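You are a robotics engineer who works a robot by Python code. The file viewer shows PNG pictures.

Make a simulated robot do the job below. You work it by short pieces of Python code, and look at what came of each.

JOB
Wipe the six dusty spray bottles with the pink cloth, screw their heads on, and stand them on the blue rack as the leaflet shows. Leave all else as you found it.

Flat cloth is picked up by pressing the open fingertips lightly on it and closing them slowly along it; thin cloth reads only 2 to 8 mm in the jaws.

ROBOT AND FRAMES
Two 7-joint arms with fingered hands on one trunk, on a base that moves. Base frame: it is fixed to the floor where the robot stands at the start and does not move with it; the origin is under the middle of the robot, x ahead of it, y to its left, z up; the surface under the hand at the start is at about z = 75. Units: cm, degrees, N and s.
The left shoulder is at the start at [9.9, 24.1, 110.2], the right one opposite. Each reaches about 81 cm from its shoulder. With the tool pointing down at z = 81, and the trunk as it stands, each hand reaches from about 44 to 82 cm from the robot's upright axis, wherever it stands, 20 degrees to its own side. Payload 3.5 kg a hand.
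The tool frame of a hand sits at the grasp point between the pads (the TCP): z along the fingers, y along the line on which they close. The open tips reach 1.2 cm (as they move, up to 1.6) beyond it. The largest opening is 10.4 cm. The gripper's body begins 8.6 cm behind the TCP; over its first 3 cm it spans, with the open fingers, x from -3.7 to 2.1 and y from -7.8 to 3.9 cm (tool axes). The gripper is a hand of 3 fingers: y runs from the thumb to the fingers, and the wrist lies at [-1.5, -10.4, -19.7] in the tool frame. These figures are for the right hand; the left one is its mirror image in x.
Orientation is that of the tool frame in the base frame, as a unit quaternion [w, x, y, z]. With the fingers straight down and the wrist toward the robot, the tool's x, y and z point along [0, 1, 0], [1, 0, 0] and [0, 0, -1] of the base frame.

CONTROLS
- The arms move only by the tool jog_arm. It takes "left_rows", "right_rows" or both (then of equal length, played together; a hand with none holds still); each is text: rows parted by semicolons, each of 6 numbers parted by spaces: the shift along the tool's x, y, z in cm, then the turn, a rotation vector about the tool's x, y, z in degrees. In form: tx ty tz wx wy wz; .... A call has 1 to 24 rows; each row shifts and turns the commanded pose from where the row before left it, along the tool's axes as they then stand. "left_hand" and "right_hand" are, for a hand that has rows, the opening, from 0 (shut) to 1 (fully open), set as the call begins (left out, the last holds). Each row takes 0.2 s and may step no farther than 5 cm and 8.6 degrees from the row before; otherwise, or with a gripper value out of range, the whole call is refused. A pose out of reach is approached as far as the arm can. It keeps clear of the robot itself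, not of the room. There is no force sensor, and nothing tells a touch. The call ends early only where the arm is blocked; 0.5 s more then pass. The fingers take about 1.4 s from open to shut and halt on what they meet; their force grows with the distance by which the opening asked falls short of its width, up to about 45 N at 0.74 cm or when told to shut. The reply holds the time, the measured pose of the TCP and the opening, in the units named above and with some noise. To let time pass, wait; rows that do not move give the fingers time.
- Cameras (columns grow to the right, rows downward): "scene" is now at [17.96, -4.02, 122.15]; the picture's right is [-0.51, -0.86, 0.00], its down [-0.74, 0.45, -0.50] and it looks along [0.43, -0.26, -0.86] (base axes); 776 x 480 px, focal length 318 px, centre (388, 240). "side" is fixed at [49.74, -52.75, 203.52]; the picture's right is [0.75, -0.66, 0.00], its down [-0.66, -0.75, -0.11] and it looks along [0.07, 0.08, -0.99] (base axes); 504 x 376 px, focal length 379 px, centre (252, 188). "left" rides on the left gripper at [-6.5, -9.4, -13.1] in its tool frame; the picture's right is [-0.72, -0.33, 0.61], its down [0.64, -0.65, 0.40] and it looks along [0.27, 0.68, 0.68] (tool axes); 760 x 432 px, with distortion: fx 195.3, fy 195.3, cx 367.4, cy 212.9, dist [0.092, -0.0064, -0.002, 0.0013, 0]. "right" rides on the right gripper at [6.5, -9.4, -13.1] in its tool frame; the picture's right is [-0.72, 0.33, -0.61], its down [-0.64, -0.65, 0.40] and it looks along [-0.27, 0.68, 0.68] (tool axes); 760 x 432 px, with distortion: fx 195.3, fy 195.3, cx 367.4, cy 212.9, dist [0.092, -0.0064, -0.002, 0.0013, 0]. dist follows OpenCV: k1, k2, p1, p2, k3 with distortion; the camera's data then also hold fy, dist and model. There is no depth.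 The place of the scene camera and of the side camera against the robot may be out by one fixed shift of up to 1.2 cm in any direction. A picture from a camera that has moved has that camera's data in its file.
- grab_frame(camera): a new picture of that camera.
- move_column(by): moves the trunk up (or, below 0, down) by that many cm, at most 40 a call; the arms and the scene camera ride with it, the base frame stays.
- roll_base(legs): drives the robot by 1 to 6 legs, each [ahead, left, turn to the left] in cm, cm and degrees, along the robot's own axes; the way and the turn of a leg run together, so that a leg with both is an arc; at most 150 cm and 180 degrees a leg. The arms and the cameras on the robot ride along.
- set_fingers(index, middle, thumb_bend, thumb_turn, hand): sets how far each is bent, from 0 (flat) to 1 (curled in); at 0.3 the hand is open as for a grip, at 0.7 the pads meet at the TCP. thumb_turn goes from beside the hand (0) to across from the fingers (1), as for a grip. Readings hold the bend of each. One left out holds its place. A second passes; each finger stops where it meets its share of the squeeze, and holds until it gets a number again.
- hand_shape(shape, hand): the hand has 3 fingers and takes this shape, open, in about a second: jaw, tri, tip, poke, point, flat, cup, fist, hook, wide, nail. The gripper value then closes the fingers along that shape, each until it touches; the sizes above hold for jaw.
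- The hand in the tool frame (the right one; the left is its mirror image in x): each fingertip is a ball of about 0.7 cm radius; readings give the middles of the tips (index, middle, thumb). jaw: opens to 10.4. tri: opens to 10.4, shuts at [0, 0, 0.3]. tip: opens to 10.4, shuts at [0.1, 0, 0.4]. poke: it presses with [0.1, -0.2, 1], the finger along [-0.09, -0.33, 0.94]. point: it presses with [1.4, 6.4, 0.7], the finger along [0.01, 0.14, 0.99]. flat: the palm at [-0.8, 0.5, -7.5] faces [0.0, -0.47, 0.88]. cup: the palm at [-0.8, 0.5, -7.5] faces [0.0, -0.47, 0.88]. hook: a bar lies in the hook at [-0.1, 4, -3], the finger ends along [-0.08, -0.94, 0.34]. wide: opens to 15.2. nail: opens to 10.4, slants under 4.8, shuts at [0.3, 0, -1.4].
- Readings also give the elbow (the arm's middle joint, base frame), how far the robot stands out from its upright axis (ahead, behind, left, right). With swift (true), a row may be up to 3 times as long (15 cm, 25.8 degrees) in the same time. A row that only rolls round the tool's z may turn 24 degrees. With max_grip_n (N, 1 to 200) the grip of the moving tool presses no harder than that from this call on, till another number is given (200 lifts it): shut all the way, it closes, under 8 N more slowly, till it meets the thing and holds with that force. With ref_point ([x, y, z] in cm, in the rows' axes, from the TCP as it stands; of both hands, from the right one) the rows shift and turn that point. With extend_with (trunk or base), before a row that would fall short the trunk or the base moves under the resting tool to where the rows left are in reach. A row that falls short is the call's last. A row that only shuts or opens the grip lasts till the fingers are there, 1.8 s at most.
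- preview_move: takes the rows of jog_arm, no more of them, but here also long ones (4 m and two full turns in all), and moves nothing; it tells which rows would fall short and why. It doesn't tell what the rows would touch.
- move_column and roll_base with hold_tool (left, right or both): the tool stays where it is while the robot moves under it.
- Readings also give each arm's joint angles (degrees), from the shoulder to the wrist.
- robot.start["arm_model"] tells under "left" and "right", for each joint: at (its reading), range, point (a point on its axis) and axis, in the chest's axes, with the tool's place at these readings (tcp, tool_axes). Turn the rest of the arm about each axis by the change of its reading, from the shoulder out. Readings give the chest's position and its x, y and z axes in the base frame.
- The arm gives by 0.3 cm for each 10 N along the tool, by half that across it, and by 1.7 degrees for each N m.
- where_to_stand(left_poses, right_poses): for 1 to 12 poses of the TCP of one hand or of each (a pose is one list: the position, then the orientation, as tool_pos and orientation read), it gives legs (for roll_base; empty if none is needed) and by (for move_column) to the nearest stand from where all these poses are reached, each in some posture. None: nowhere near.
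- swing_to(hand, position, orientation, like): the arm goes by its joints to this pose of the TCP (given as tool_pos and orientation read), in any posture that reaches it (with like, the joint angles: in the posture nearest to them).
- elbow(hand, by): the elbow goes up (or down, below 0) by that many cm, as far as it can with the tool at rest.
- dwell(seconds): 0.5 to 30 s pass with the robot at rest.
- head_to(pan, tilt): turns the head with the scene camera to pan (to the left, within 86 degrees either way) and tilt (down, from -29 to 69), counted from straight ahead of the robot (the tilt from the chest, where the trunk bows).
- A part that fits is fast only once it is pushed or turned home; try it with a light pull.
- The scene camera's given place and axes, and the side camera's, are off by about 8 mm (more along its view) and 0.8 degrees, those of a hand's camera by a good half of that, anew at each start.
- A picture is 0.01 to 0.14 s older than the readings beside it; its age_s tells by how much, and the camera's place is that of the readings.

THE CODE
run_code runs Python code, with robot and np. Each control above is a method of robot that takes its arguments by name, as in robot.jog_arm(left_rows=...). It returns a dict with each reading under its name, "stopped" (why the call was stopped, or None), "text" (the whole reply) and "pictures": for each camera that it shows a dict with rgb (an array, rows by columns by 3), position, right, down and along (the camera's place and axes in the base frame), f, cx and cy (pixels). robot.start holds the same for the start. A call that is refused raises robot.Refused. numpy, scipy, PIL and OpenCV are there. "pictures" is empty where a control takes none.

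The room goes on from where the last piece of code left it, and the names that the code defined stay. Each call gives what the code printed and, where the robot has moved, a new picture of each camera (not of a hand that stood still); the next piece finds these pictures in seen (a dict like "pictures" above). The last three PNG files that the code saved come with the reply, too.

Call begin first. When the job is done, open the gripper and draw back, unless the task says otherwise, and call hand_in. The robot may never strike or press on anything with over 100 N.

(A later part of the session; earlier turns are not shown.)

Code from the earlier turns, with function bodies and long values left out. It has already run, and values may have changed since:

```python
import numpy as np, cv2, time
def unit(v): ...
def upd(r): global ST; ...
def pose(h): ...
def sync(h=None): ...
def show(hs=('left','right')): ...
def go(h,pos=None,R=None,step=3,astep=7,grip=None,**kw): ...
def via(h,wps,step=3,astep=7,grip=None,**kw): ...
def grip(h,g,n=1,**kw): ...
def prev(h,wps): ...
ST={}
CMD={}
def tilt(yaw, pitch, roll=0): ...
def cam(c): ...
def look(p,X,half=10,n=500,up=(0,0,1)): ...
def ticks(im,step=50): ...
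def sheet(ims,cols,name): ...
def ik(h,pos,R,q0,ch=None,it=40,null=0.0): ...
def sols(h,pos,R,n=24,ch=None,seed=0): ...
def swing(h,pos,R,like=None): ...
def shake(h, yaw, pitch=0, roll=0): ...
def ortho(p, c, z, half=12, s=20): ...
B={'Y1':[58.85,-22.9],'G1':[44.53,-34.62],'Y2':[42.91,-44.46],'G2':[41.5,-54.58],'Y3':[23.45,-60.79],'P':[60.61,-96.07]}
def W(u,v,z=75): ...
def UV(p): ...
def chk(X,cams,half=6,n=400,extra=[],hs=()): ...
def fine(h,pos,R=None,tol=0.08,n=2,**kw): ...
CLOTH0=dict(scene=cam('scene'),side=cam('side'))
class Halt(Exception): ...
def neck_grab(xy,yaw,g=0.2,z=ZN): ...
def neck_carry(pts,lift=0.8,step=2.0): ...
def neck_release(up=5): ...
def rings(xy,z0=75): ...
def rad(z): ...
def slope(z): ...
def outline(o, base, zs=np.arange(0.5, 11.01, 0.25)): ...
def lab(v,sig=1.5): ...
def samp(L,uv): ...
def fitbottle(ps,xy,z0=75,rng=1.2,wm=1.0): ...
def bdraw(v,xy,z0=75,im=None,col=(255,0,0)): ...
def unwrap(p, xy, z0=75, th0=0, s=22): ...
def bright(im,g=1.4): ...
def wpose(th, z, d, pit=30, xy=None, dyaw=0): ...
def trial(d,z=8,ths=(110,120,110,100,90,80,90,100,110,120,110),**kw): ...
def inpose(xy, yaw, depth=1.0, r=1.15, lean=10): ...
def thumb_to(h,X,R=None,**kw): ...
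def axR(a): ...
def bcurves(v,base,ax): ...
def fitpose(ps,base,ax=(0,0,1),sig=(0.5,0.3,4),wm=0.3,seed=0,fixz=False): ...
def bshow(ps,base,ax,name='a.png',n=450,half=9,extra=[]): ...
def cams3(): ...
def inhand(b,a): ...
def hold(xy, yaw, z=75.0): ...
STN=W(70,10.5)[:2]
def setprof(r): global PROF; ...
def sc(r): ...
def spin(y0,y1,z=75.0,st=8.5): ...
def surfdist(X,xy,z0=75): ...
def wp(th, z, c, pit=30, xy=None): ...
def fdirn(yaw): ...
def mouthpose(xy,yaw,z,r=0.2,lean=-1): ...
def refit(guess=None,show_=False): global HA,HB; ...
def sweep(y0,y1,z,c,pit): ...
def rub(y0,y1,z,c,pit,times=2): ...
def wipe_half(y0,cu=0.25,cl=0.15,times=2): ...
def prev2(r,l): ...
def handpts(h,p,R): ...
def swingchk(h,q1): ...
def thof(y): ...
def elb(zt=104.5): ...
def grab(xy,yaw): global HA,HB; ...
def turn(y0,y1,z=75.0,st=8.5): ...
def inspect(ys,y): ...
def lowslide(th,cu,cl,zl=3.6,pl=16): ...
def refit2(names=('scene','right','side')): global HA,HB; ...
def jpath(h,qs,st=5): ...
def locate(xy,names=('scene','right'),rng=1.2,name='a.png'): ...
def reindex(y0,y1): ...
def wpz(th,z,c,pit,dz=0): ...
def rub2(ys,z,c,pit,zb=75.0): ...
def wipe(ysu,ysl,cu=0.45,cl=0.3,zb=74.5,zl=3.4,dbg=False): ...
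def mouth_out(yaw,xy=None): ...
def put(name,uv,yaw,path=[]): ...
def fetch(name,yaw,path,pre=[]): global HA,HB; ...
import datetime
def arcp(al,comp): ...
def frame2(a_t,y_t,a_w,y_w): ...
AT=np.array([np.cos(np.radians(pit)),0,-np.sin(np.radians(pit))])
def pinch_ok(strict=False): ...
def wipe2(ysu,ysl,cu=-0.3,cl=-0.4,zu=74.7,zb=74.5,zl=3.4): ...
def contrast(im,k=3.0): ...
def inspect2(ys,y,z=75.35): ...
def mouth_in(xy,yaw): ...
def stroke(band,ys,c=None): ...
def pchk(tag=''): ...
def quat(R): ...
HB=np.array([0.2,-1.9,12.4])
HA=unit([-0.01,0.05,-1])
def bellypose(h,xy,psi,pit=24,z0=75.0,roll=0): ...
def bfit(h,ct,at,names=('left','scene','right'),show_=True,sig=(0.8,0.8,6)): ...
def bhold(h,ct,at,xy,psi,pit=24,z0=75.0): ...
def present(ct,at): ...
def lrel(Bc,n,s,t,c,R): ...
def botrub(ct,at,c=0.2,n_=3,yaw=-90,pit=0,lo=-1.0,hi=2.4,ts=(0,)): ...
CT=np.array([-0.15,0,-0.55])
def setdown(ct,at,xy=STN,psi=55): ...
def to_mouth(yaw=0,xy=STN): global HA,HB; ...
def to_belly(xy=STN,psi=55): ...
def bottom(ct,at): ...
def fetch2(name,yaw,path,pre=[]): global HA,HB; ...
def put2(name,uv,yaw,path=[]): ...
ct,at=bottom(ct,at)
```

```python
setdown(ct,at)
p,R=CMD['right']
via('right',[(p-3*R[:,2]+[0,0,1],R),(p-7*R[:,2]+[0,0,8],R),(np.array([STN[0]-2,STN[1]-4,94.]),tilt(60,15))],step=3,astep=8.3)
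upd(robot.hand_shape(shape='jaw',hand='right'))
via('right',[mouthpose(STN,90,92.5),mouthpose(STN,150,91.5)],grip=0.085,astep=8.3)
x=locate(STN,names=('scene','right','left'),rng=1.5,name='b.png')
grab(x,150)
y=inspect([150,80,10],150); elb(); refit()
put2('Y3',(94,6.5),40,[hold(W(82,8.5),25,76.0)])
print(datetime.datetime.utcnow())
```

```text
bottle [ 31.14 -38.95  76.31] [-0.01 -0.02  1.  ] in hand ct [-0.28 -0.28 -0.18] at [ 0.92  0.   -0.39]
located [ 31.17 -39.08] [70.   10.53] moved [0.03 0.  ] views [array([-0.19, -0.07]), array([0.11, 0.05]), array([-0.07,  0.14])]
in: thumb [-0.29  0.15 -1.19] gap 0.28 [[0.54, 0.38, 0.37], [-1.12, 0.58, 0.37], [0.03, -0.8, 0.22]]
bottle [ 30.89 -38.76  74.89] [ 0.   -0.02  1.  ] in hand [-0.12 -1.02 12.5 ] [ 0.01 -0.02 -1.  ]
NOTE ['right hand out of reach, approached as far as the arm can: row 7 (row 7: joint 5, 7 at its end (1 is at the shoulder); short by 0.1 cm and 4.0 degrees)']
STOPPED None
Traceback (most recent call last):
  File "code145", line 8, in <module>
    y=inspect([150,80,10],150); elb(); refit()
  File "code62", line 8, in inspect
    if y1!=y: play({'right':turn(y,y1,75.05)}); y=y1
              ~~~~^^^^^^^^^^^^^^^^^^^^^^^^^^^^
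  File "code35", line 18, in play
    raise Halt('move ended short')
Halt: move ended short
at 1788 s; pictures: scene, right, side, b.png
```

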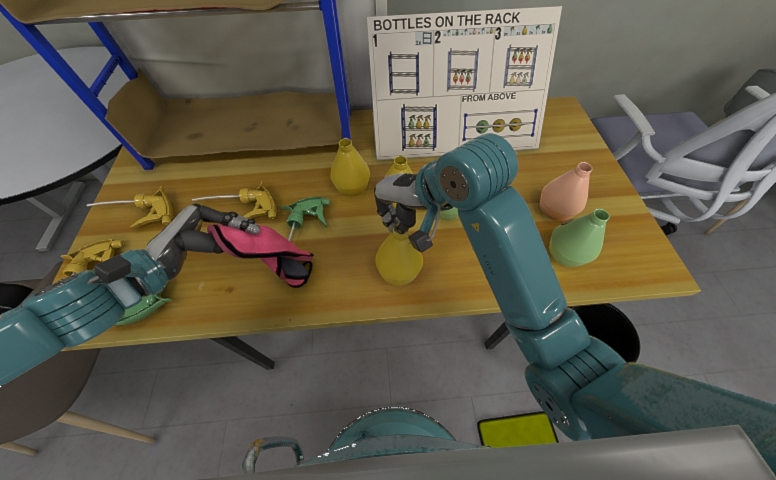

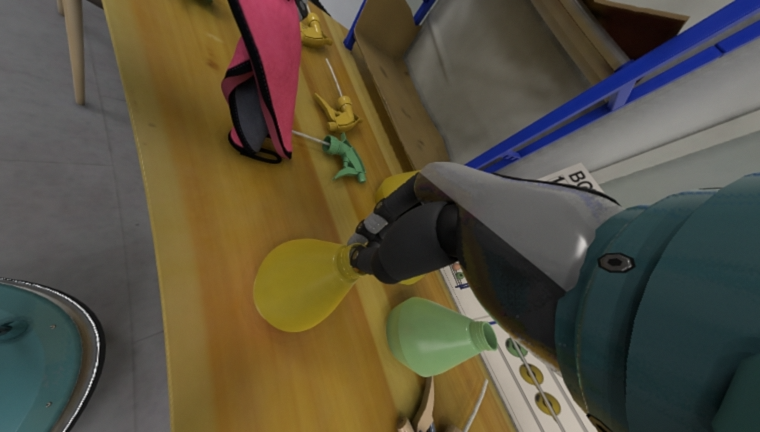

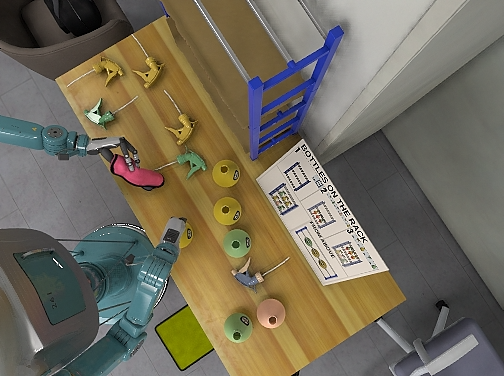

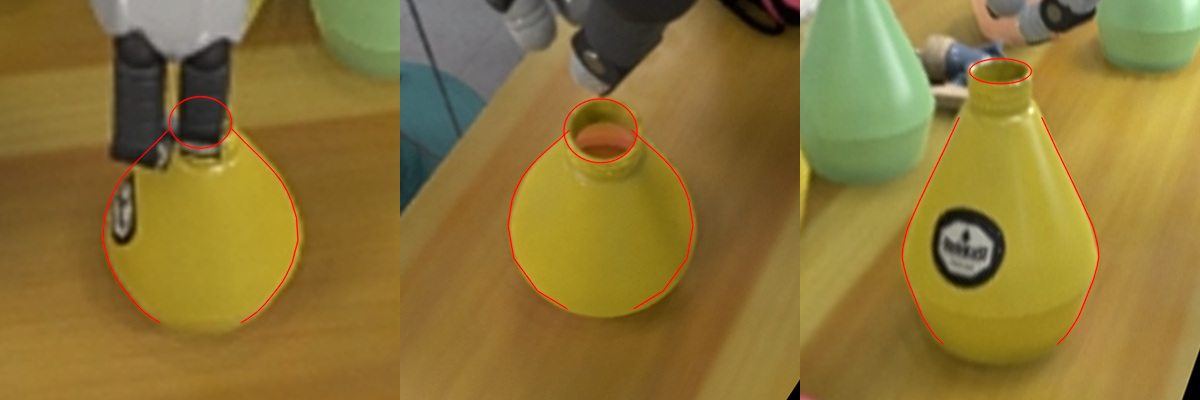

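```python
show(('right',)); 
i0=look(cam('left'),[*STN,81.5],8,450)['rgb']; sheet([bright(i0,1.3),contrast(i0)],2,'a.png')
p,R=pose('right'); yaw=float(np.degrees(np.arctan2(R[1,1],R[0,1]))); print(yaw)
refit(); sync('right'); go('right',*hold(STN,yaw+4,74.95)); mouth_out(yaw+4)
go('right',CMD['right'][0]+[0,-3,9]); show(('right',))
S=sols('right',*CMD['right']); print(S)
```

```text
right pos [ 32.23 -38.43  87.6 ] err [0. 0. 0.] aerr 0.0 z [-0.02  0.01 -1.  ] y [ 0.87  0.5  -0.01] gap 0.06 q [  26.    0.  -24.  112. -164.   93.  173.] elb [  2. -53.  92.]
 t 1788.3 base [-12.51, -27.4, -9.0] chest [-8.04, -27.95, 120.46] stopped None
29.748710863976154
bottle [ 29.89 -38.57  75.23] [ 0.1  -0.04  0.99] in hand [ 0.85 -1.94 12.41] [-0.07  0.06 -1.  ]
right pos [ 32.35 -41.56  99.28] err [ 0.03 -0.24  0.05] aerr 0.5 z [-0.02 -0.01 -1.  ] y [ 0.83  0.56 -0.02] gap 0.66 q [  41.   -1.  -17.  118. -154.  114.  173.] elb [  9. -54.  97.]
 t 1793.4 base [-12.51, -27.39, -9.0] chest [-8.02, -27.88, 120.34] stopped None
[(array([ 115.31,   37.3 , -113.  ,  117.99,   69.94,  -45.36,   48.53]), 26.00903168488587, array([ 25.61, -40.24,   9.93])), (array([  79.12,   38.22,  -70.47,  118.  , -118.86,   73.3 , -146.03]), 25.972604916178085, array([ 27.09, -40.6 ,  -3.84])), (array([ 125.94,   32.39, -125.92,  117.99, -108.59,   35.24, -126.01]), 21.077009933201722, array([ 24.61, -38.26,  14.32])), (array([ 54.14,  22.74, -39.18, 117.99,  47.44, -96.42,  17.52]), 18.58117710483822, array([ 26.42, -34.05, -14.9 ])), (array([-57.04, 145.9 ,  57.75, 118.03,  71.08, -38.28,  52.28]), 1.102174960471558, array([ 24.94, -38.95,  13.05])), (array([  40.71,   -2.34,  -16.94,  118.03, -155.93,  114.49,  172.  ]), 0.0, array([ 23.72, -22.  , -21.03]))]
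at 1793 s; pictures: scene, right, side, a.png
```

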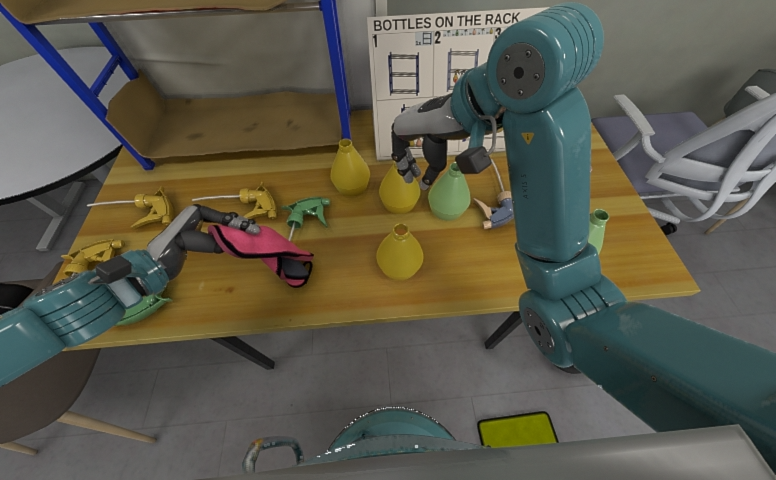

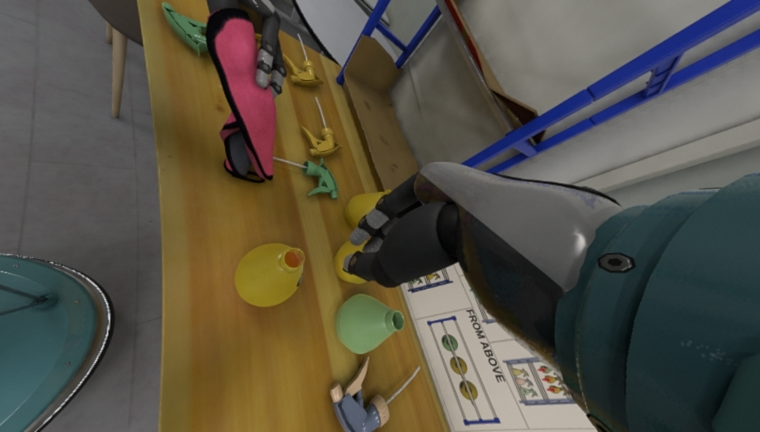

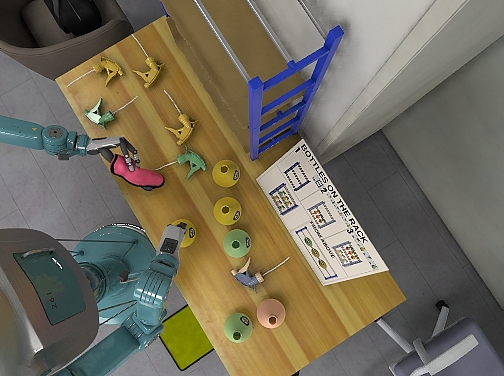

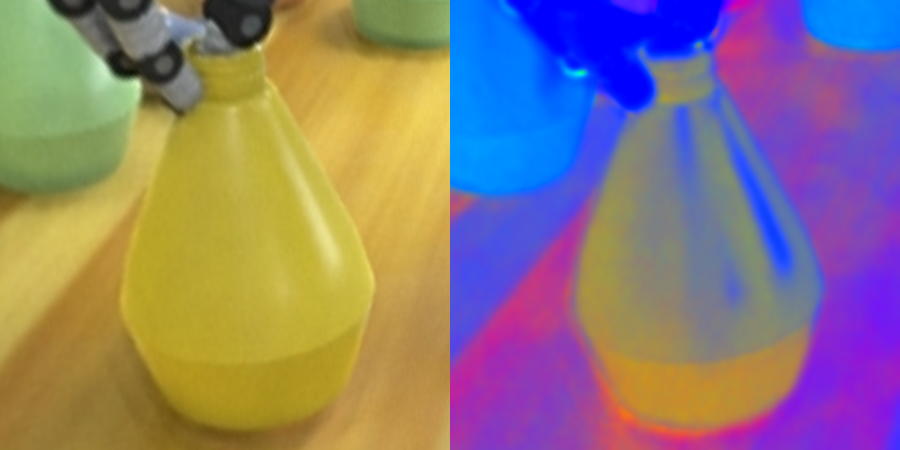

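```python
tgt=(np.array([33,-48,104.]),tilt(50,35))
print(prev('right',[tgt]))
via('right',[tgt]); show(('right',))
q1,e=ik('right',*tgt,np.array([50,25,-45,118,50,-60,20.]))[:2]; print(q1,e)
print(swingchk('right',q1))
```

```text
every row is in reach
right fingertips at the last pose, as now bent (base frame): [[33.3, -46.9, 104.2], [34.6, -48.0, 104.2], [32.5, -48.8, 102.9]]
right pos [ 32.83 -48.21 104.  ] err [-0.17 -0.21  0.  ] aerr 0.5 z [ 0.36  0.45 -0.82] y [0.53 0.63 0.58] gap 0.66 q [  29.   12.    8.  120. -111.   87.  148.] elb [  3. -60.  94.]
 t 1797.5 base [-12.51, -27.39, -9.0] chest [-8.0, -27.87, 120.29] stopped None
[ 40.8   56.   -31.89 119.91  89.58 -39.27 -21.43] 0.0006248883218342684
[[ 32.86 -48.16 103.95  93.69  16.13]
 [ 31.58 -44.41 110.57  94.47  12.16]
 [ 29.43 -42.55 117.31  95.38  10.98]
 [ 27.96 -42.93 123.46  96.42  10.45]
 [ 28.44 -45.02 128.08  97.56  11.33]
 [ 31.17 -47.68 130.13  98.81  13.9 ]
 [ 35.24 -49.76 128.88 100.15  17.21]
 [ 38.88 -50.62 124.33 101.58  20.68]
 [ 40.26 -50.26 117.48 103.08  22.97]
 [ 38.28 -49.16 110.05 104.64  21.72]
 [ 33.   -48.   104.   100.56  16.26]]
at 1797 s; pictures: scene, right, side
```

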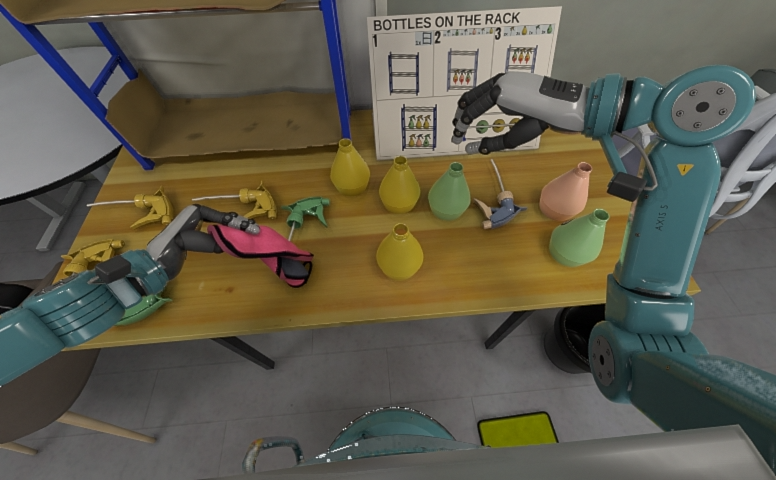

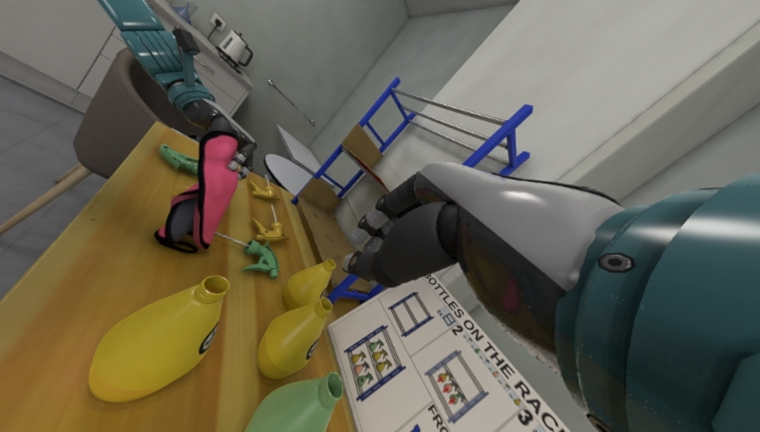

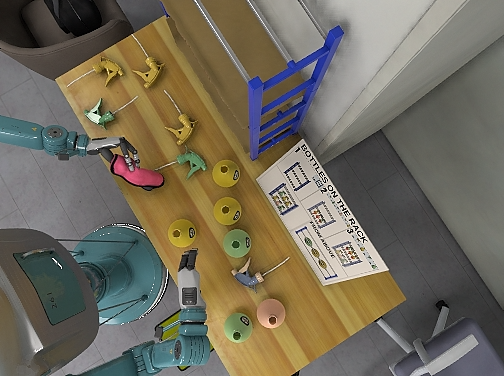

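```python
try:
    swing('right',tgt[0]+[0,0,6],tgt[1],like=[float(v) for v in q1])
except robot.Refused as e: print('refused',e)
show()
```

```text
left pos [ 35.11 -15.78  91.88] err [ 0.4  -0.07 -0.12] aerr 0.2 z [ 0.03 -0.93 -0.38] y [1.   0.04 0.  ] gap 0.0 q [ 13.  67. -40. 118.  -2.  -3. 132.] elb [  6.  22. 107.]
right pos [ 32.93 -48.05 109.95] err [-0.07 -0.05 -0.05] aerr 0.2 z [ 0.37  0.44 -0.82] y [0.53 0.63 0.58] gap 0.66 q [ 59.  62. -44. 121.  95. -37. -14.] elb [ -1. -79. 112.]
 t 1804.5 base [-12.51, -27.39, -9.0] chest [-7.94, -27.92, 120.41] stopped None
at 1804 s; pictures: scene, right, side
```

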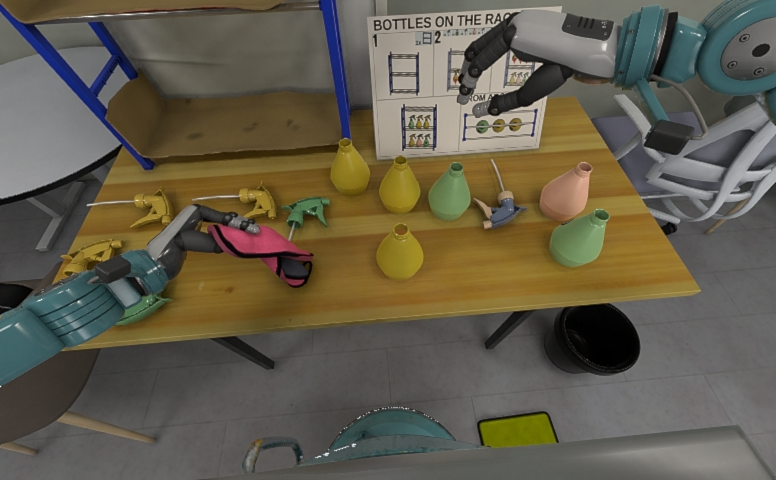

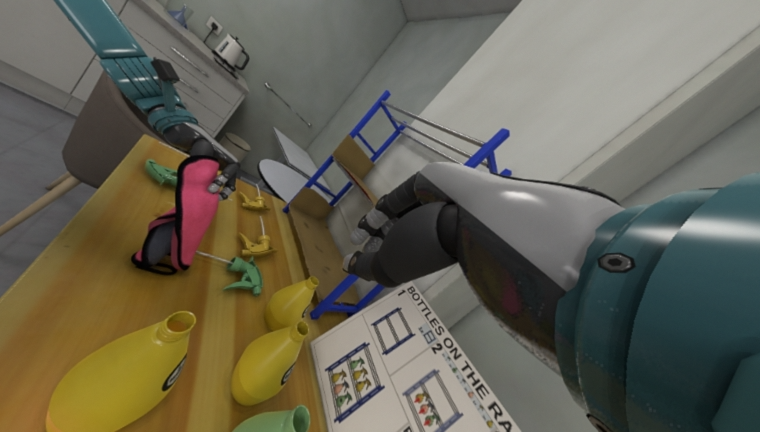

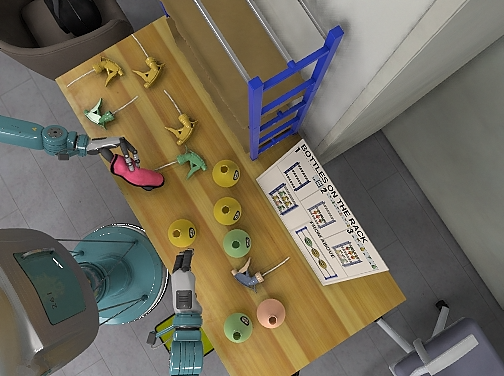

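```python
via('right',[mouthpose(STN,25,92.5)],step=3.5); elb()
x=locate(STN,names=('scene','right','left'),rng=1.8,name='b.png')
mouth_in(x,25); HB=np.array([0.1,-1.8,12.4]); HA=unit([-0.01,0.04,-1])
put2('Y3',(93.5,6),40,[hold(W(82,8.5),30,76.0)])
pth=[(100.5,17,40,80.7),(88.5,15.3,25,80.7),(79,11,25,79)]
print(prev('right',[mouthpose(B['G1'],55,92),mouthpose(B['G1'],55,87)]+[hold(W(u,v),y,z) for u,v,y,z in pth]))
fetch2('G1',55,pth)
ct,at=to_belly(); ct,at=bottom(ct,at); show()
```

```text
located [ 31.2  -38.99] [69.9  10.55] moved [0.06 0.09] views [array([-0.07, -0.07]), array([ 0.11, -0.13]), array([-0.01,  0.23])]
in: thumb [ 0.41  0.23 -1.28] gap 0.35 [[0.49, 0.42, 0.25], [-1.13, 0.49, 0.2], [-0.03, -0.77, 0.25]]
located [ 23.78 -60.67] [92.47  6.57] moved [0.72 0.93] views [array([-0.04, -0.04]), array([ 0.02, -0.01])]
every row is in reach
right fingertips at the last pose, as now bent (base frame): [[32.0, -46.5, 91.3], [32.8, -48.0, 91.3], [30.2, -48.0, 91.3]]
located [ 25.58 -73.78] [105.14  10.37] moved [ 0.84 -0.27] views [array([-0.25,  0.11]), array([-0.01,  0.02])]
in: thumb [ 0.12  0.26 -1.17] gap 0.06 [[0.45, 0.53, 0.41], [-1.11, 0.6, 0.37], [0.06, -0.78, 0.12]]
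bottle [ 30.86 -38.61  75.78] [ 0.   -0.01  1.  ] in hand [ 0.51 -2.03 12.19] [-0.02  0.05 -1.  ]
located [ 31.51 -39.13] [69.99 10.87] moved [ 0.37 -0.05] views [array([-0.13, -0.04]), array([ 0.2, -0.1]), array([-0.04,  0.26])]
belly 8.41 [[0.62, 4.93, 0.44], [-1.1, 5.0, 0.4], [-0.01, -5.12, 0.28]]
bottle [ 31.51 -39.17  76.33] [ 0.02 -0.    1.  ] in hand ct [-0.38 -0.2  -0.45] at [ 0.92  0.02 -0.4 ]
bottle [ 30.25 -33.64  85.91] [ 0.16 -0.93  0.33] in hand ct [-0.07  0.15 -0.62] at [ 0.94  0.01 -0.35]
errL [ 0.04  0.09 -0.32] errR [-0.06 -0.36  0.18] [[0.67, 4.67, 0.38], [-0.96, 4.9, 0.35], [0.12, -4.85, 0.3]]
left pos [ 34.62 -15.69  92.13] err [-0.09  0.02  0.13] aerr 0.1 z [ 0.03 -0.93 -0.37] y [1.   0.03 0.  ] gap 0.0 q [ 12.  68. -39. 118.  -2.  -3. 133.] elb [  5.  22. 107.]
right pos [ 31.52 -37.31  87.41] err [-0.05 -0.14  0.06] aerr 0.4 z [ 0.87  0.46 -0.17] y [-0.   -0.35 -0.94] gap 7.99 q [ -1.  -2. -29. 123.  -9. -71. 159.] elb [-11. -50.  90.]
 t 1854.3 base [-12.51, -27.4, -9.0] chest [-7.94, -27.96, 120.47] stopped None
at 1854 s; pictures: scene, right, left, side, b.png, a.png
```

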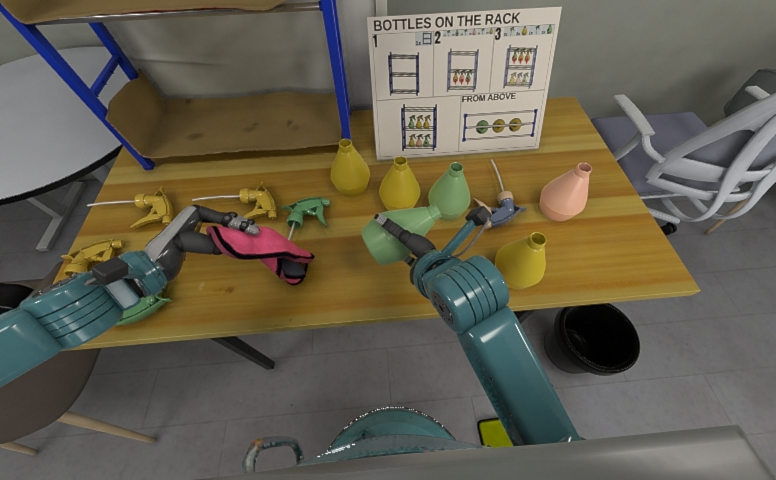

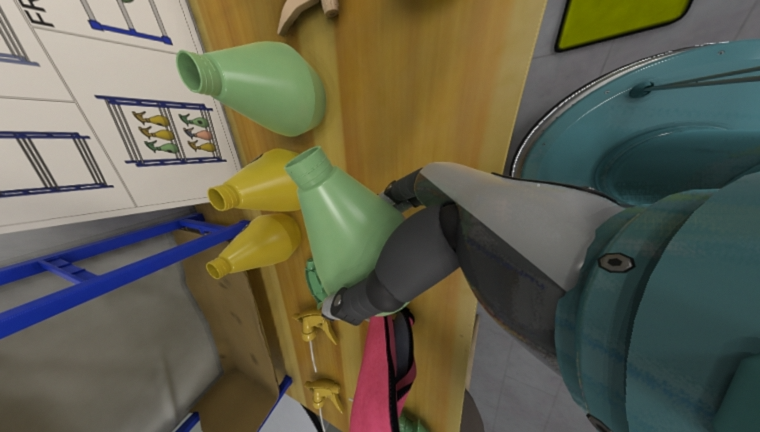

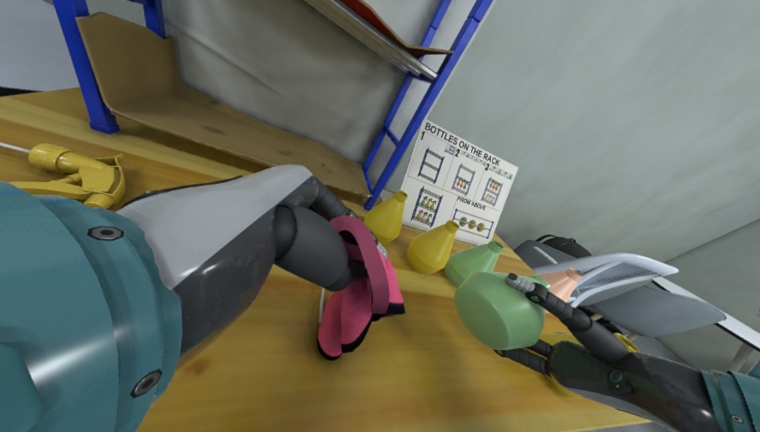

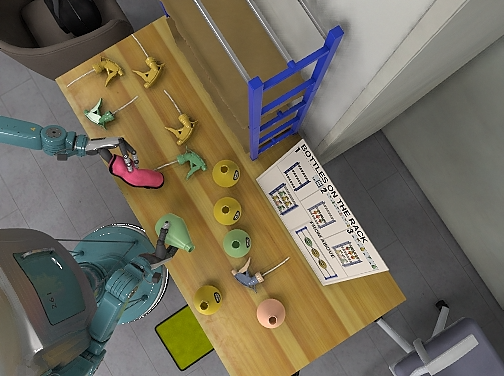

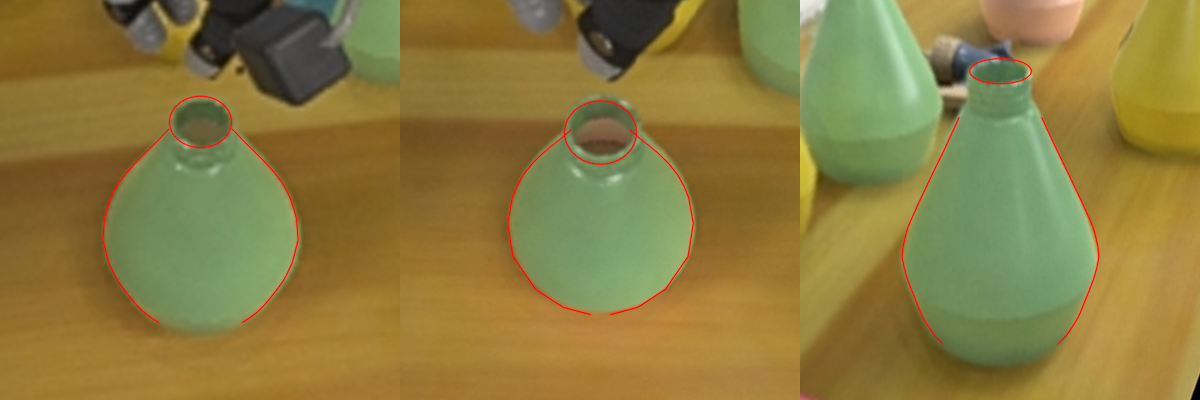

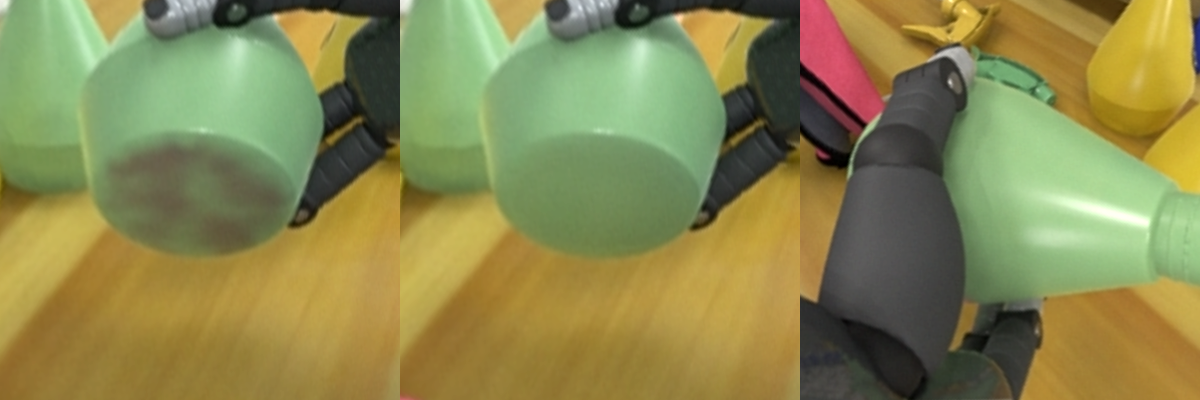

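```python
setdown(ct,at); to_mouth(15)
put2('G1',(106.5,8.5),55,[hold(W(79,11.5),20,79.5),hold(W(88,15.3),25,80.7),hold(W(99,16),40,80.7),hold(W(106.5,8.5),55,80.2)])
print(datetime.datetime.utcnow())
fetch2('P',40,[(98,19.5,32,80.7),(88,15.3,25,80.7),(79,11.5,25,79)])
ct,at=to_belly(); ct,at=bottom(ct,at); show()
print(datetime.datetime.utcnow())
```

```text
bottle [ 31.48 -39.07  75.58] [-0.03 -0.01  1.  ] in hand ct [-0.3   0.18 -0.43] at [ 0.93 -0.01 -0.38]
elbow 111.46 -> 104.78 [ 61.  28. -66. 117.  34. -85.  51.]
located [ 30.99 -39.05] [69.99 10.35] moved [-0.15  0.03] views [array([-0.16, -0.07]), array([ 0.05, -0.01]), array([-0.04,  0.41])]
in: thumb [ 0.36 -0.06 -1.23] gap 0.35 [[0.43, 0.4, 0.29], [-1.04, 0.41, 0.29], [0.05, -0.86, 0.14]]
located [ 24.09 -73.84] [105.43   8.91] moved [0.57 0.99] views [array([-0.1 ,  0.08]), array([ 0.02, -0.04])]
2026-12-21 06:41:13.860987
located [ 36.39 -77.38] [107.03  21.61] moved [ 0.09 -0.12] views [array([-0.07,  0.2 ]), array([-0.07, -0.07])]
in: thumb [ 0.27  0.28 -1.32] gap 0.0 [[0.64, 0.15, 0.42], [-1.11, 0.36, 0.26], [-0.12, -1.03, 0.33]]
bottle [ 31.2  -38.85  75.61] [ 0.02 -0.02  1.  ] in hand [ 0.6  -1.9  12.36] [-0.04  0.06 -1.  ]
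located [ 31.87 -38.65] [69.46 11.15] moved [0.73 0.43] views [array([-0.07, -0.01]), array([ 0.08, -0.07]), array([-0.01,  0.56])]
belly 8.1 [[0.62, 4.38, 0.32], [-1.08, 4.6, 0.47], [-0.01, -5.13, 0.32]]
Traceback (most recent call last):
  File "code150", line 5, in <module>
    ct,at=to_belly(); ct,at=bottom(ct,at); show()
          ~~~~~~~~^^
  File "code142", line 22, in to_belly
    if not 8<ST['right_finger_gap']<10: raise Halt('belly grip')
                                        ^^^^^^^^^^^^^^^^^^^^^^^^
Halt: belly grip
at 1907 s; pictures: scene, right, side, b.png
```

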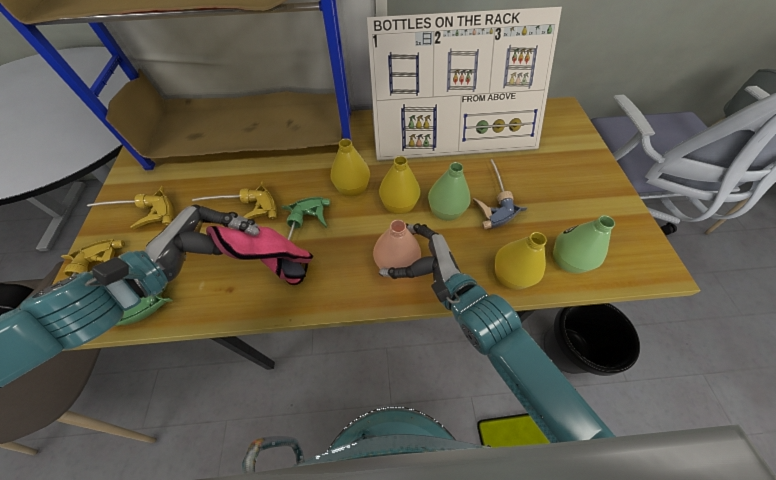

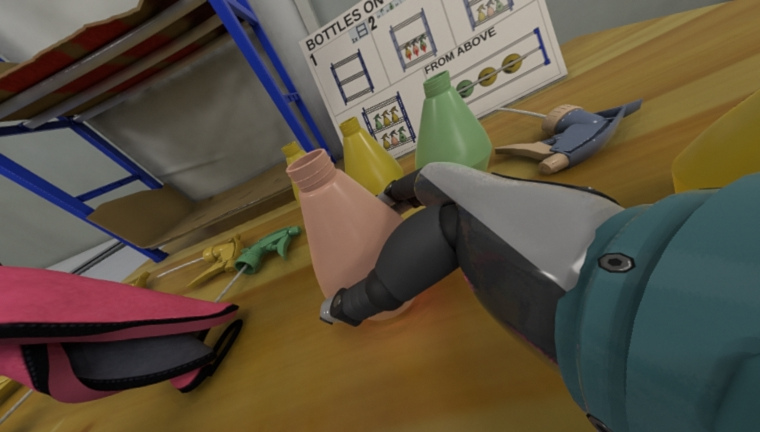

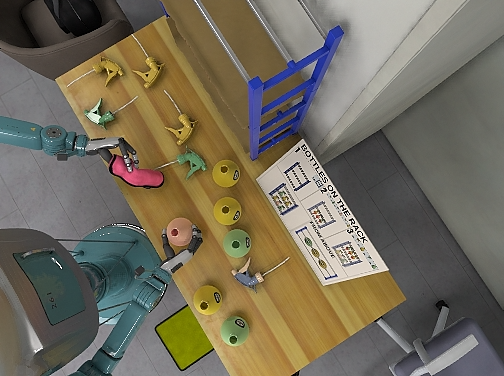

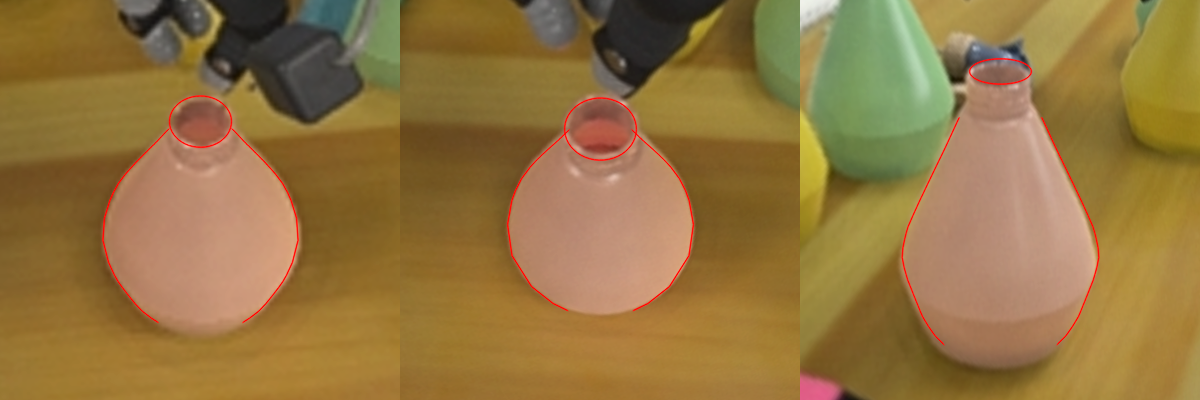

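```python
print(ST['right_finger_gap'],ST['right_fingertips'])
ct,at=bfit('right',CT,AT,show_=False)
assert ST['right_finger_gap']>7.5 and ct[2]<0.1
ct,at=bottom(ct,at); show()
```

```text
7.93 [[0.62, 4.38, 0.32], [-1.08, 4.6, 0.47], [-0.01, -5.03, 0.3]]
bottle [ 31.36 -38.25  76.24] [-0.01 -0.01  1.  ] in hand ct [-0.47 -0.45 -0.38] at [ 0.91 -0.   -0.42]
bottle [ 29.89 -33.13  86.62] [ 0.17 -0.96  0.21] in hand ct [-0.3  -0.41 -0.64] at [ 0.93  0.14 -0.33]
errL [ 0.11 -0.02 -0.49] errR [-0.16 -0.26  0.13] [[0.62, 4.38, 0.32], [-1.01, 4.72, 0.39], [0.43, -5.06, 0.32]]
left pos [ 34.74 -15.8   91.71] err [ 0.03 -0.09 -0.29] aerr 0.4 z [ 0.03 -0.92 -0.38] y [1.   0.03 0.  ] gap 0.0 q [ 13.  67. -39. 118.   1.  -3. 129.] elb [  6.  22. 107.]
right pos [ 31.35 -37.48  87.19] err [-0.21 -0.11  0.03] aerr 0.4 z [ 0.87  0.46 -0.17] y [ 0.   -0.34 -0.94] gap 8.12 q [ -2.  -2. -29. 124.  -9. -71. 158.] elb [-12. -49.  90.]
 t 1917.7 base [-12.51, -27.39, -9.0] chest [-7.92, -28.02, 120.42] stopped None
at 1918 s; pictures: scene, right, side, a.png
```

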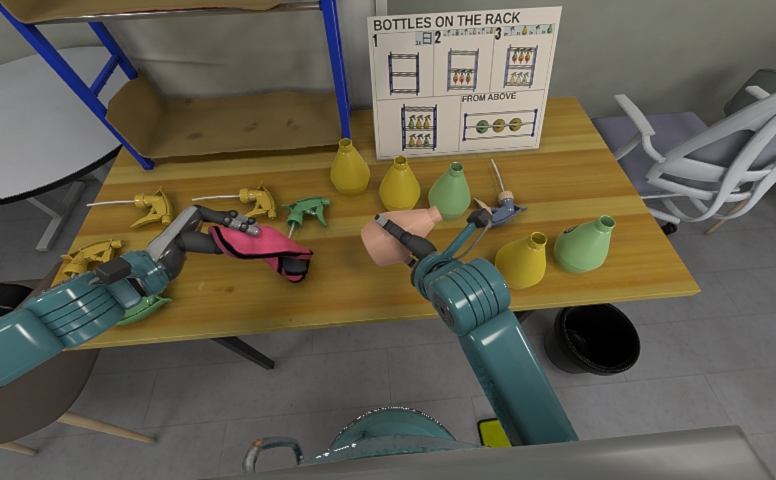

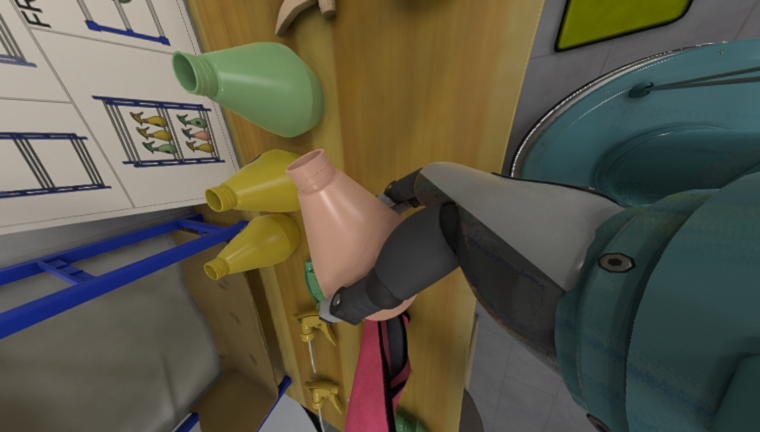

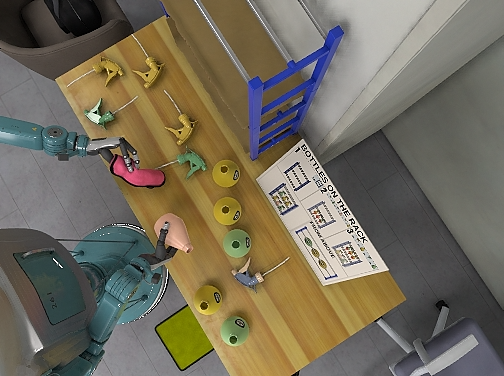

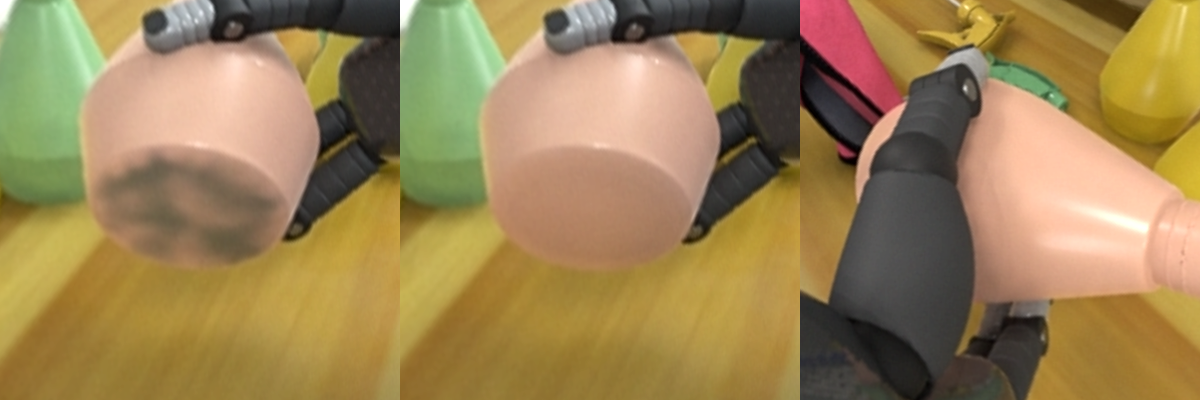

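```python
setdown(ct,at); to_mouth(15)
put2('P',(108,22),40,[hold(W(79,11.5),20,79.5),hold(W(88,15.3),25,80.7),hold(W(98,19.7),32,80.7),hold(W(108,22),40,80.2)])
via('right',[mouthpose(W(85,10),60,97)],step=4)
print(type(CLOTH0), CLOTH0.keys() if isinstance(CLOTH0,dict) else len(CLOTH0))
cs=list(CLOTH0.values()) if isinstance(CLOTH0,dict) else list(CLOTH0)
sheet([ticks(ortho(c,W(70.8,6),76,14,20)) for c in cs],len(cs),'a.png')
show()
```

```text
bottle [ 31.89 -39.13  76.01] [-0.17  0.01  0.99] in hand ct [-0.65 -0.16 -0.4 ] at [ 0.91  0.   -0.42]
elbow 110.41 -> 105.4 [ 63.  28. -69. 117.  35. -84.  53.]
located [ 30.9  -38.69] [69.65 10.2 ] moved [-0.24  0.39] views [array([-0.19,  0.02]), array([-0.07, -0.07]), array([0.05, 0.38])]
in: thumb [ 0.28  0.02 -1.3 ] gap 0.38 [[0.57, 0.26, 0.34], [-1.16, 0.46, 0.27], [0.04, -0.74, 0.17]]
located [ 37.53 -77.41] [106.88  22.74] moved [0.9  0.99] views [array([-0.1 ,  0.11]), array([ 0.05, -0.01])]
<class 'dict'> dict_keys(['scene', 'side'])
left pos [ 34.94 -15.97  91.7 ] err [ 0.23 -0.26 -0.3 ] aerr 0.2 z [ 0.03 -0.93 -0.38] y [1.   0.03 0.  ] gap 0.0 q [ 13.  67. -39. 118.   1.  -3. 129.] elb [  6.  22. 107.]
right pos [ 28.6  -52.76  97.57] err [-0.45 -0.14  0.34] aerr 0.1 z [-0.01 -0.01 -1.  ] y [ 0.5   0.87 -0.02] gap 0.7 q [ 70.  58. -61. 114.  90. -66. -19.] elb [  2. -79. 113.]
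 t 1945.8 base [-12.51, -27.4, -9.0] chest [-7.96, -27.99, 120.38] stopped None
at 1946 s; pictures: scene, right, side, b.png, a.png
```

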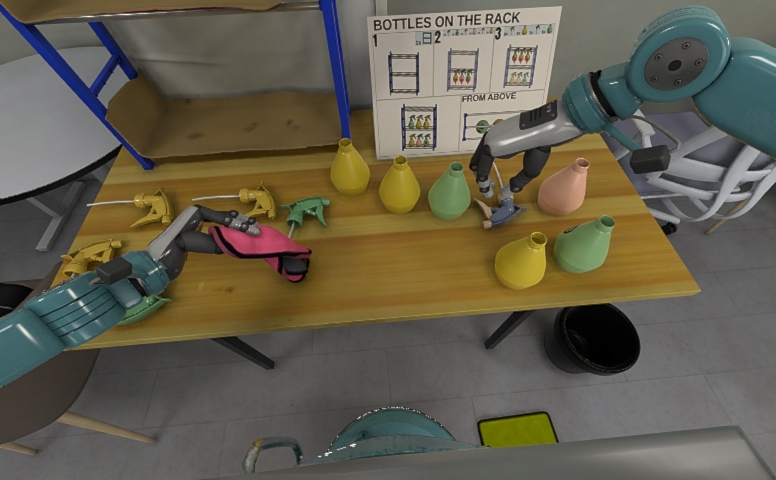

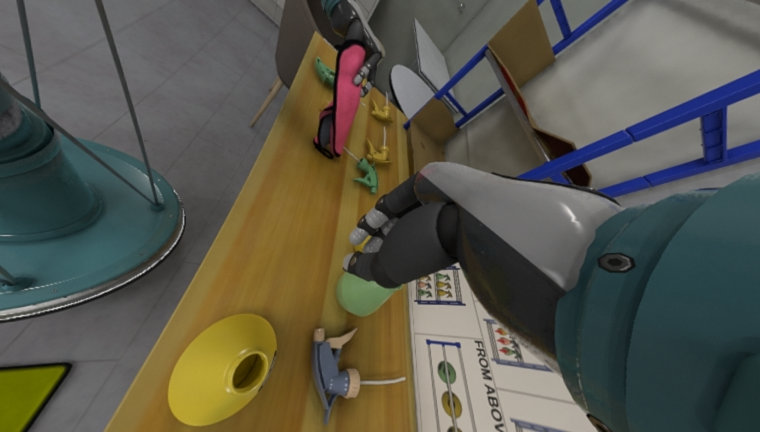

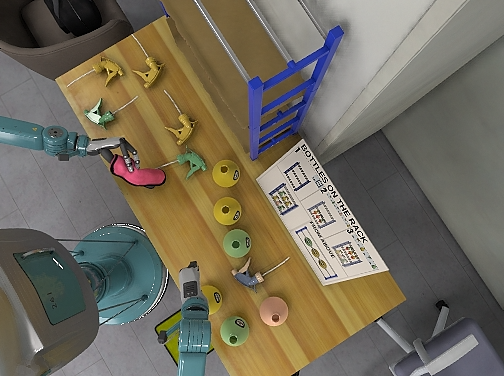

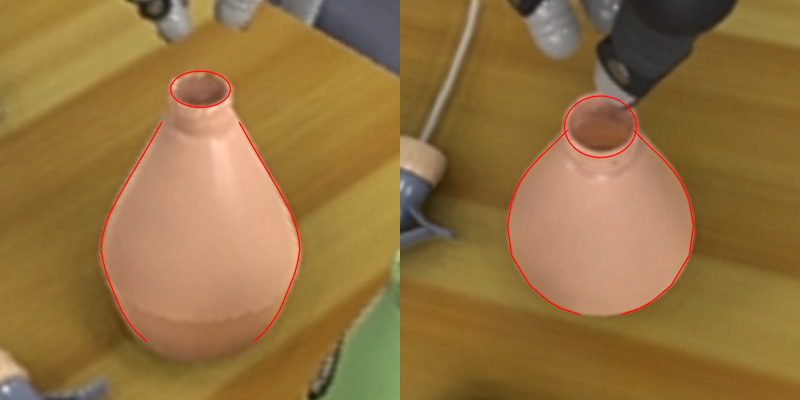

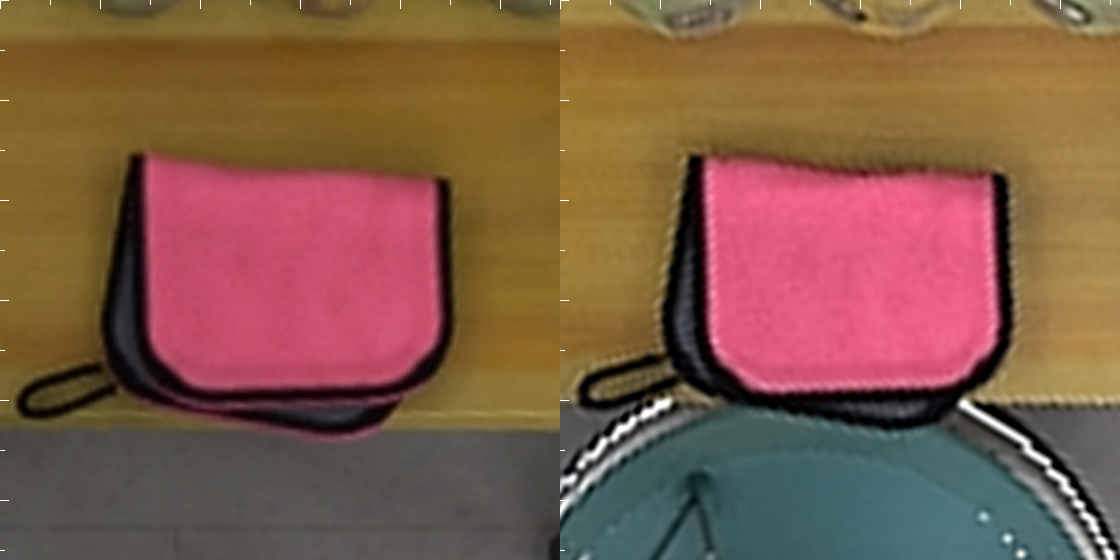

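```python
sync()
via('left',[(W(56,11,101),shake('left',-85,35))],step=3)
go('right',np.array([24,-58,97.]),shake('right',60,25))
upd(robot.dwell(seconds=0.5))
X=pose('left')[0]+[0,-2,-5]
vs,out=chk(X,('left','scene','right','side'),half=14,n=600,hs=('left',))
sheet([bright(o,1.3) for o in out],2,'a.png'); show()
```

```text
left pos [ 33.76 -25.36 101.07] err [-0.04 -0.03  0.07] aerr 0.0 z [ 0.07 -0.82 -0.57] y [ 1.    0.09 -0.  ] gap 0.0 q [ 47.  58. -56. 138.  23. -52. 116.] elb [ 14.  17. 107.]
right pos [ 24.23 -57.77  96.92] err [ 0.23  0.23 -0.08] aerr 0.3 z [ 0.45  0.79 -0.42] y [ 0.87 -0.5   0.  ] gap 0.7 q [ 31.  92. -66. 134. 124.  22.  18.] elb [-13. -82. 119.]
 t 1951.5 base [-12.51, -27.39, -9.0] chest [-7.96, -27.96, 120.38] stopped None
at 1952 s; pictures: scene, right, left, side, a.png
```

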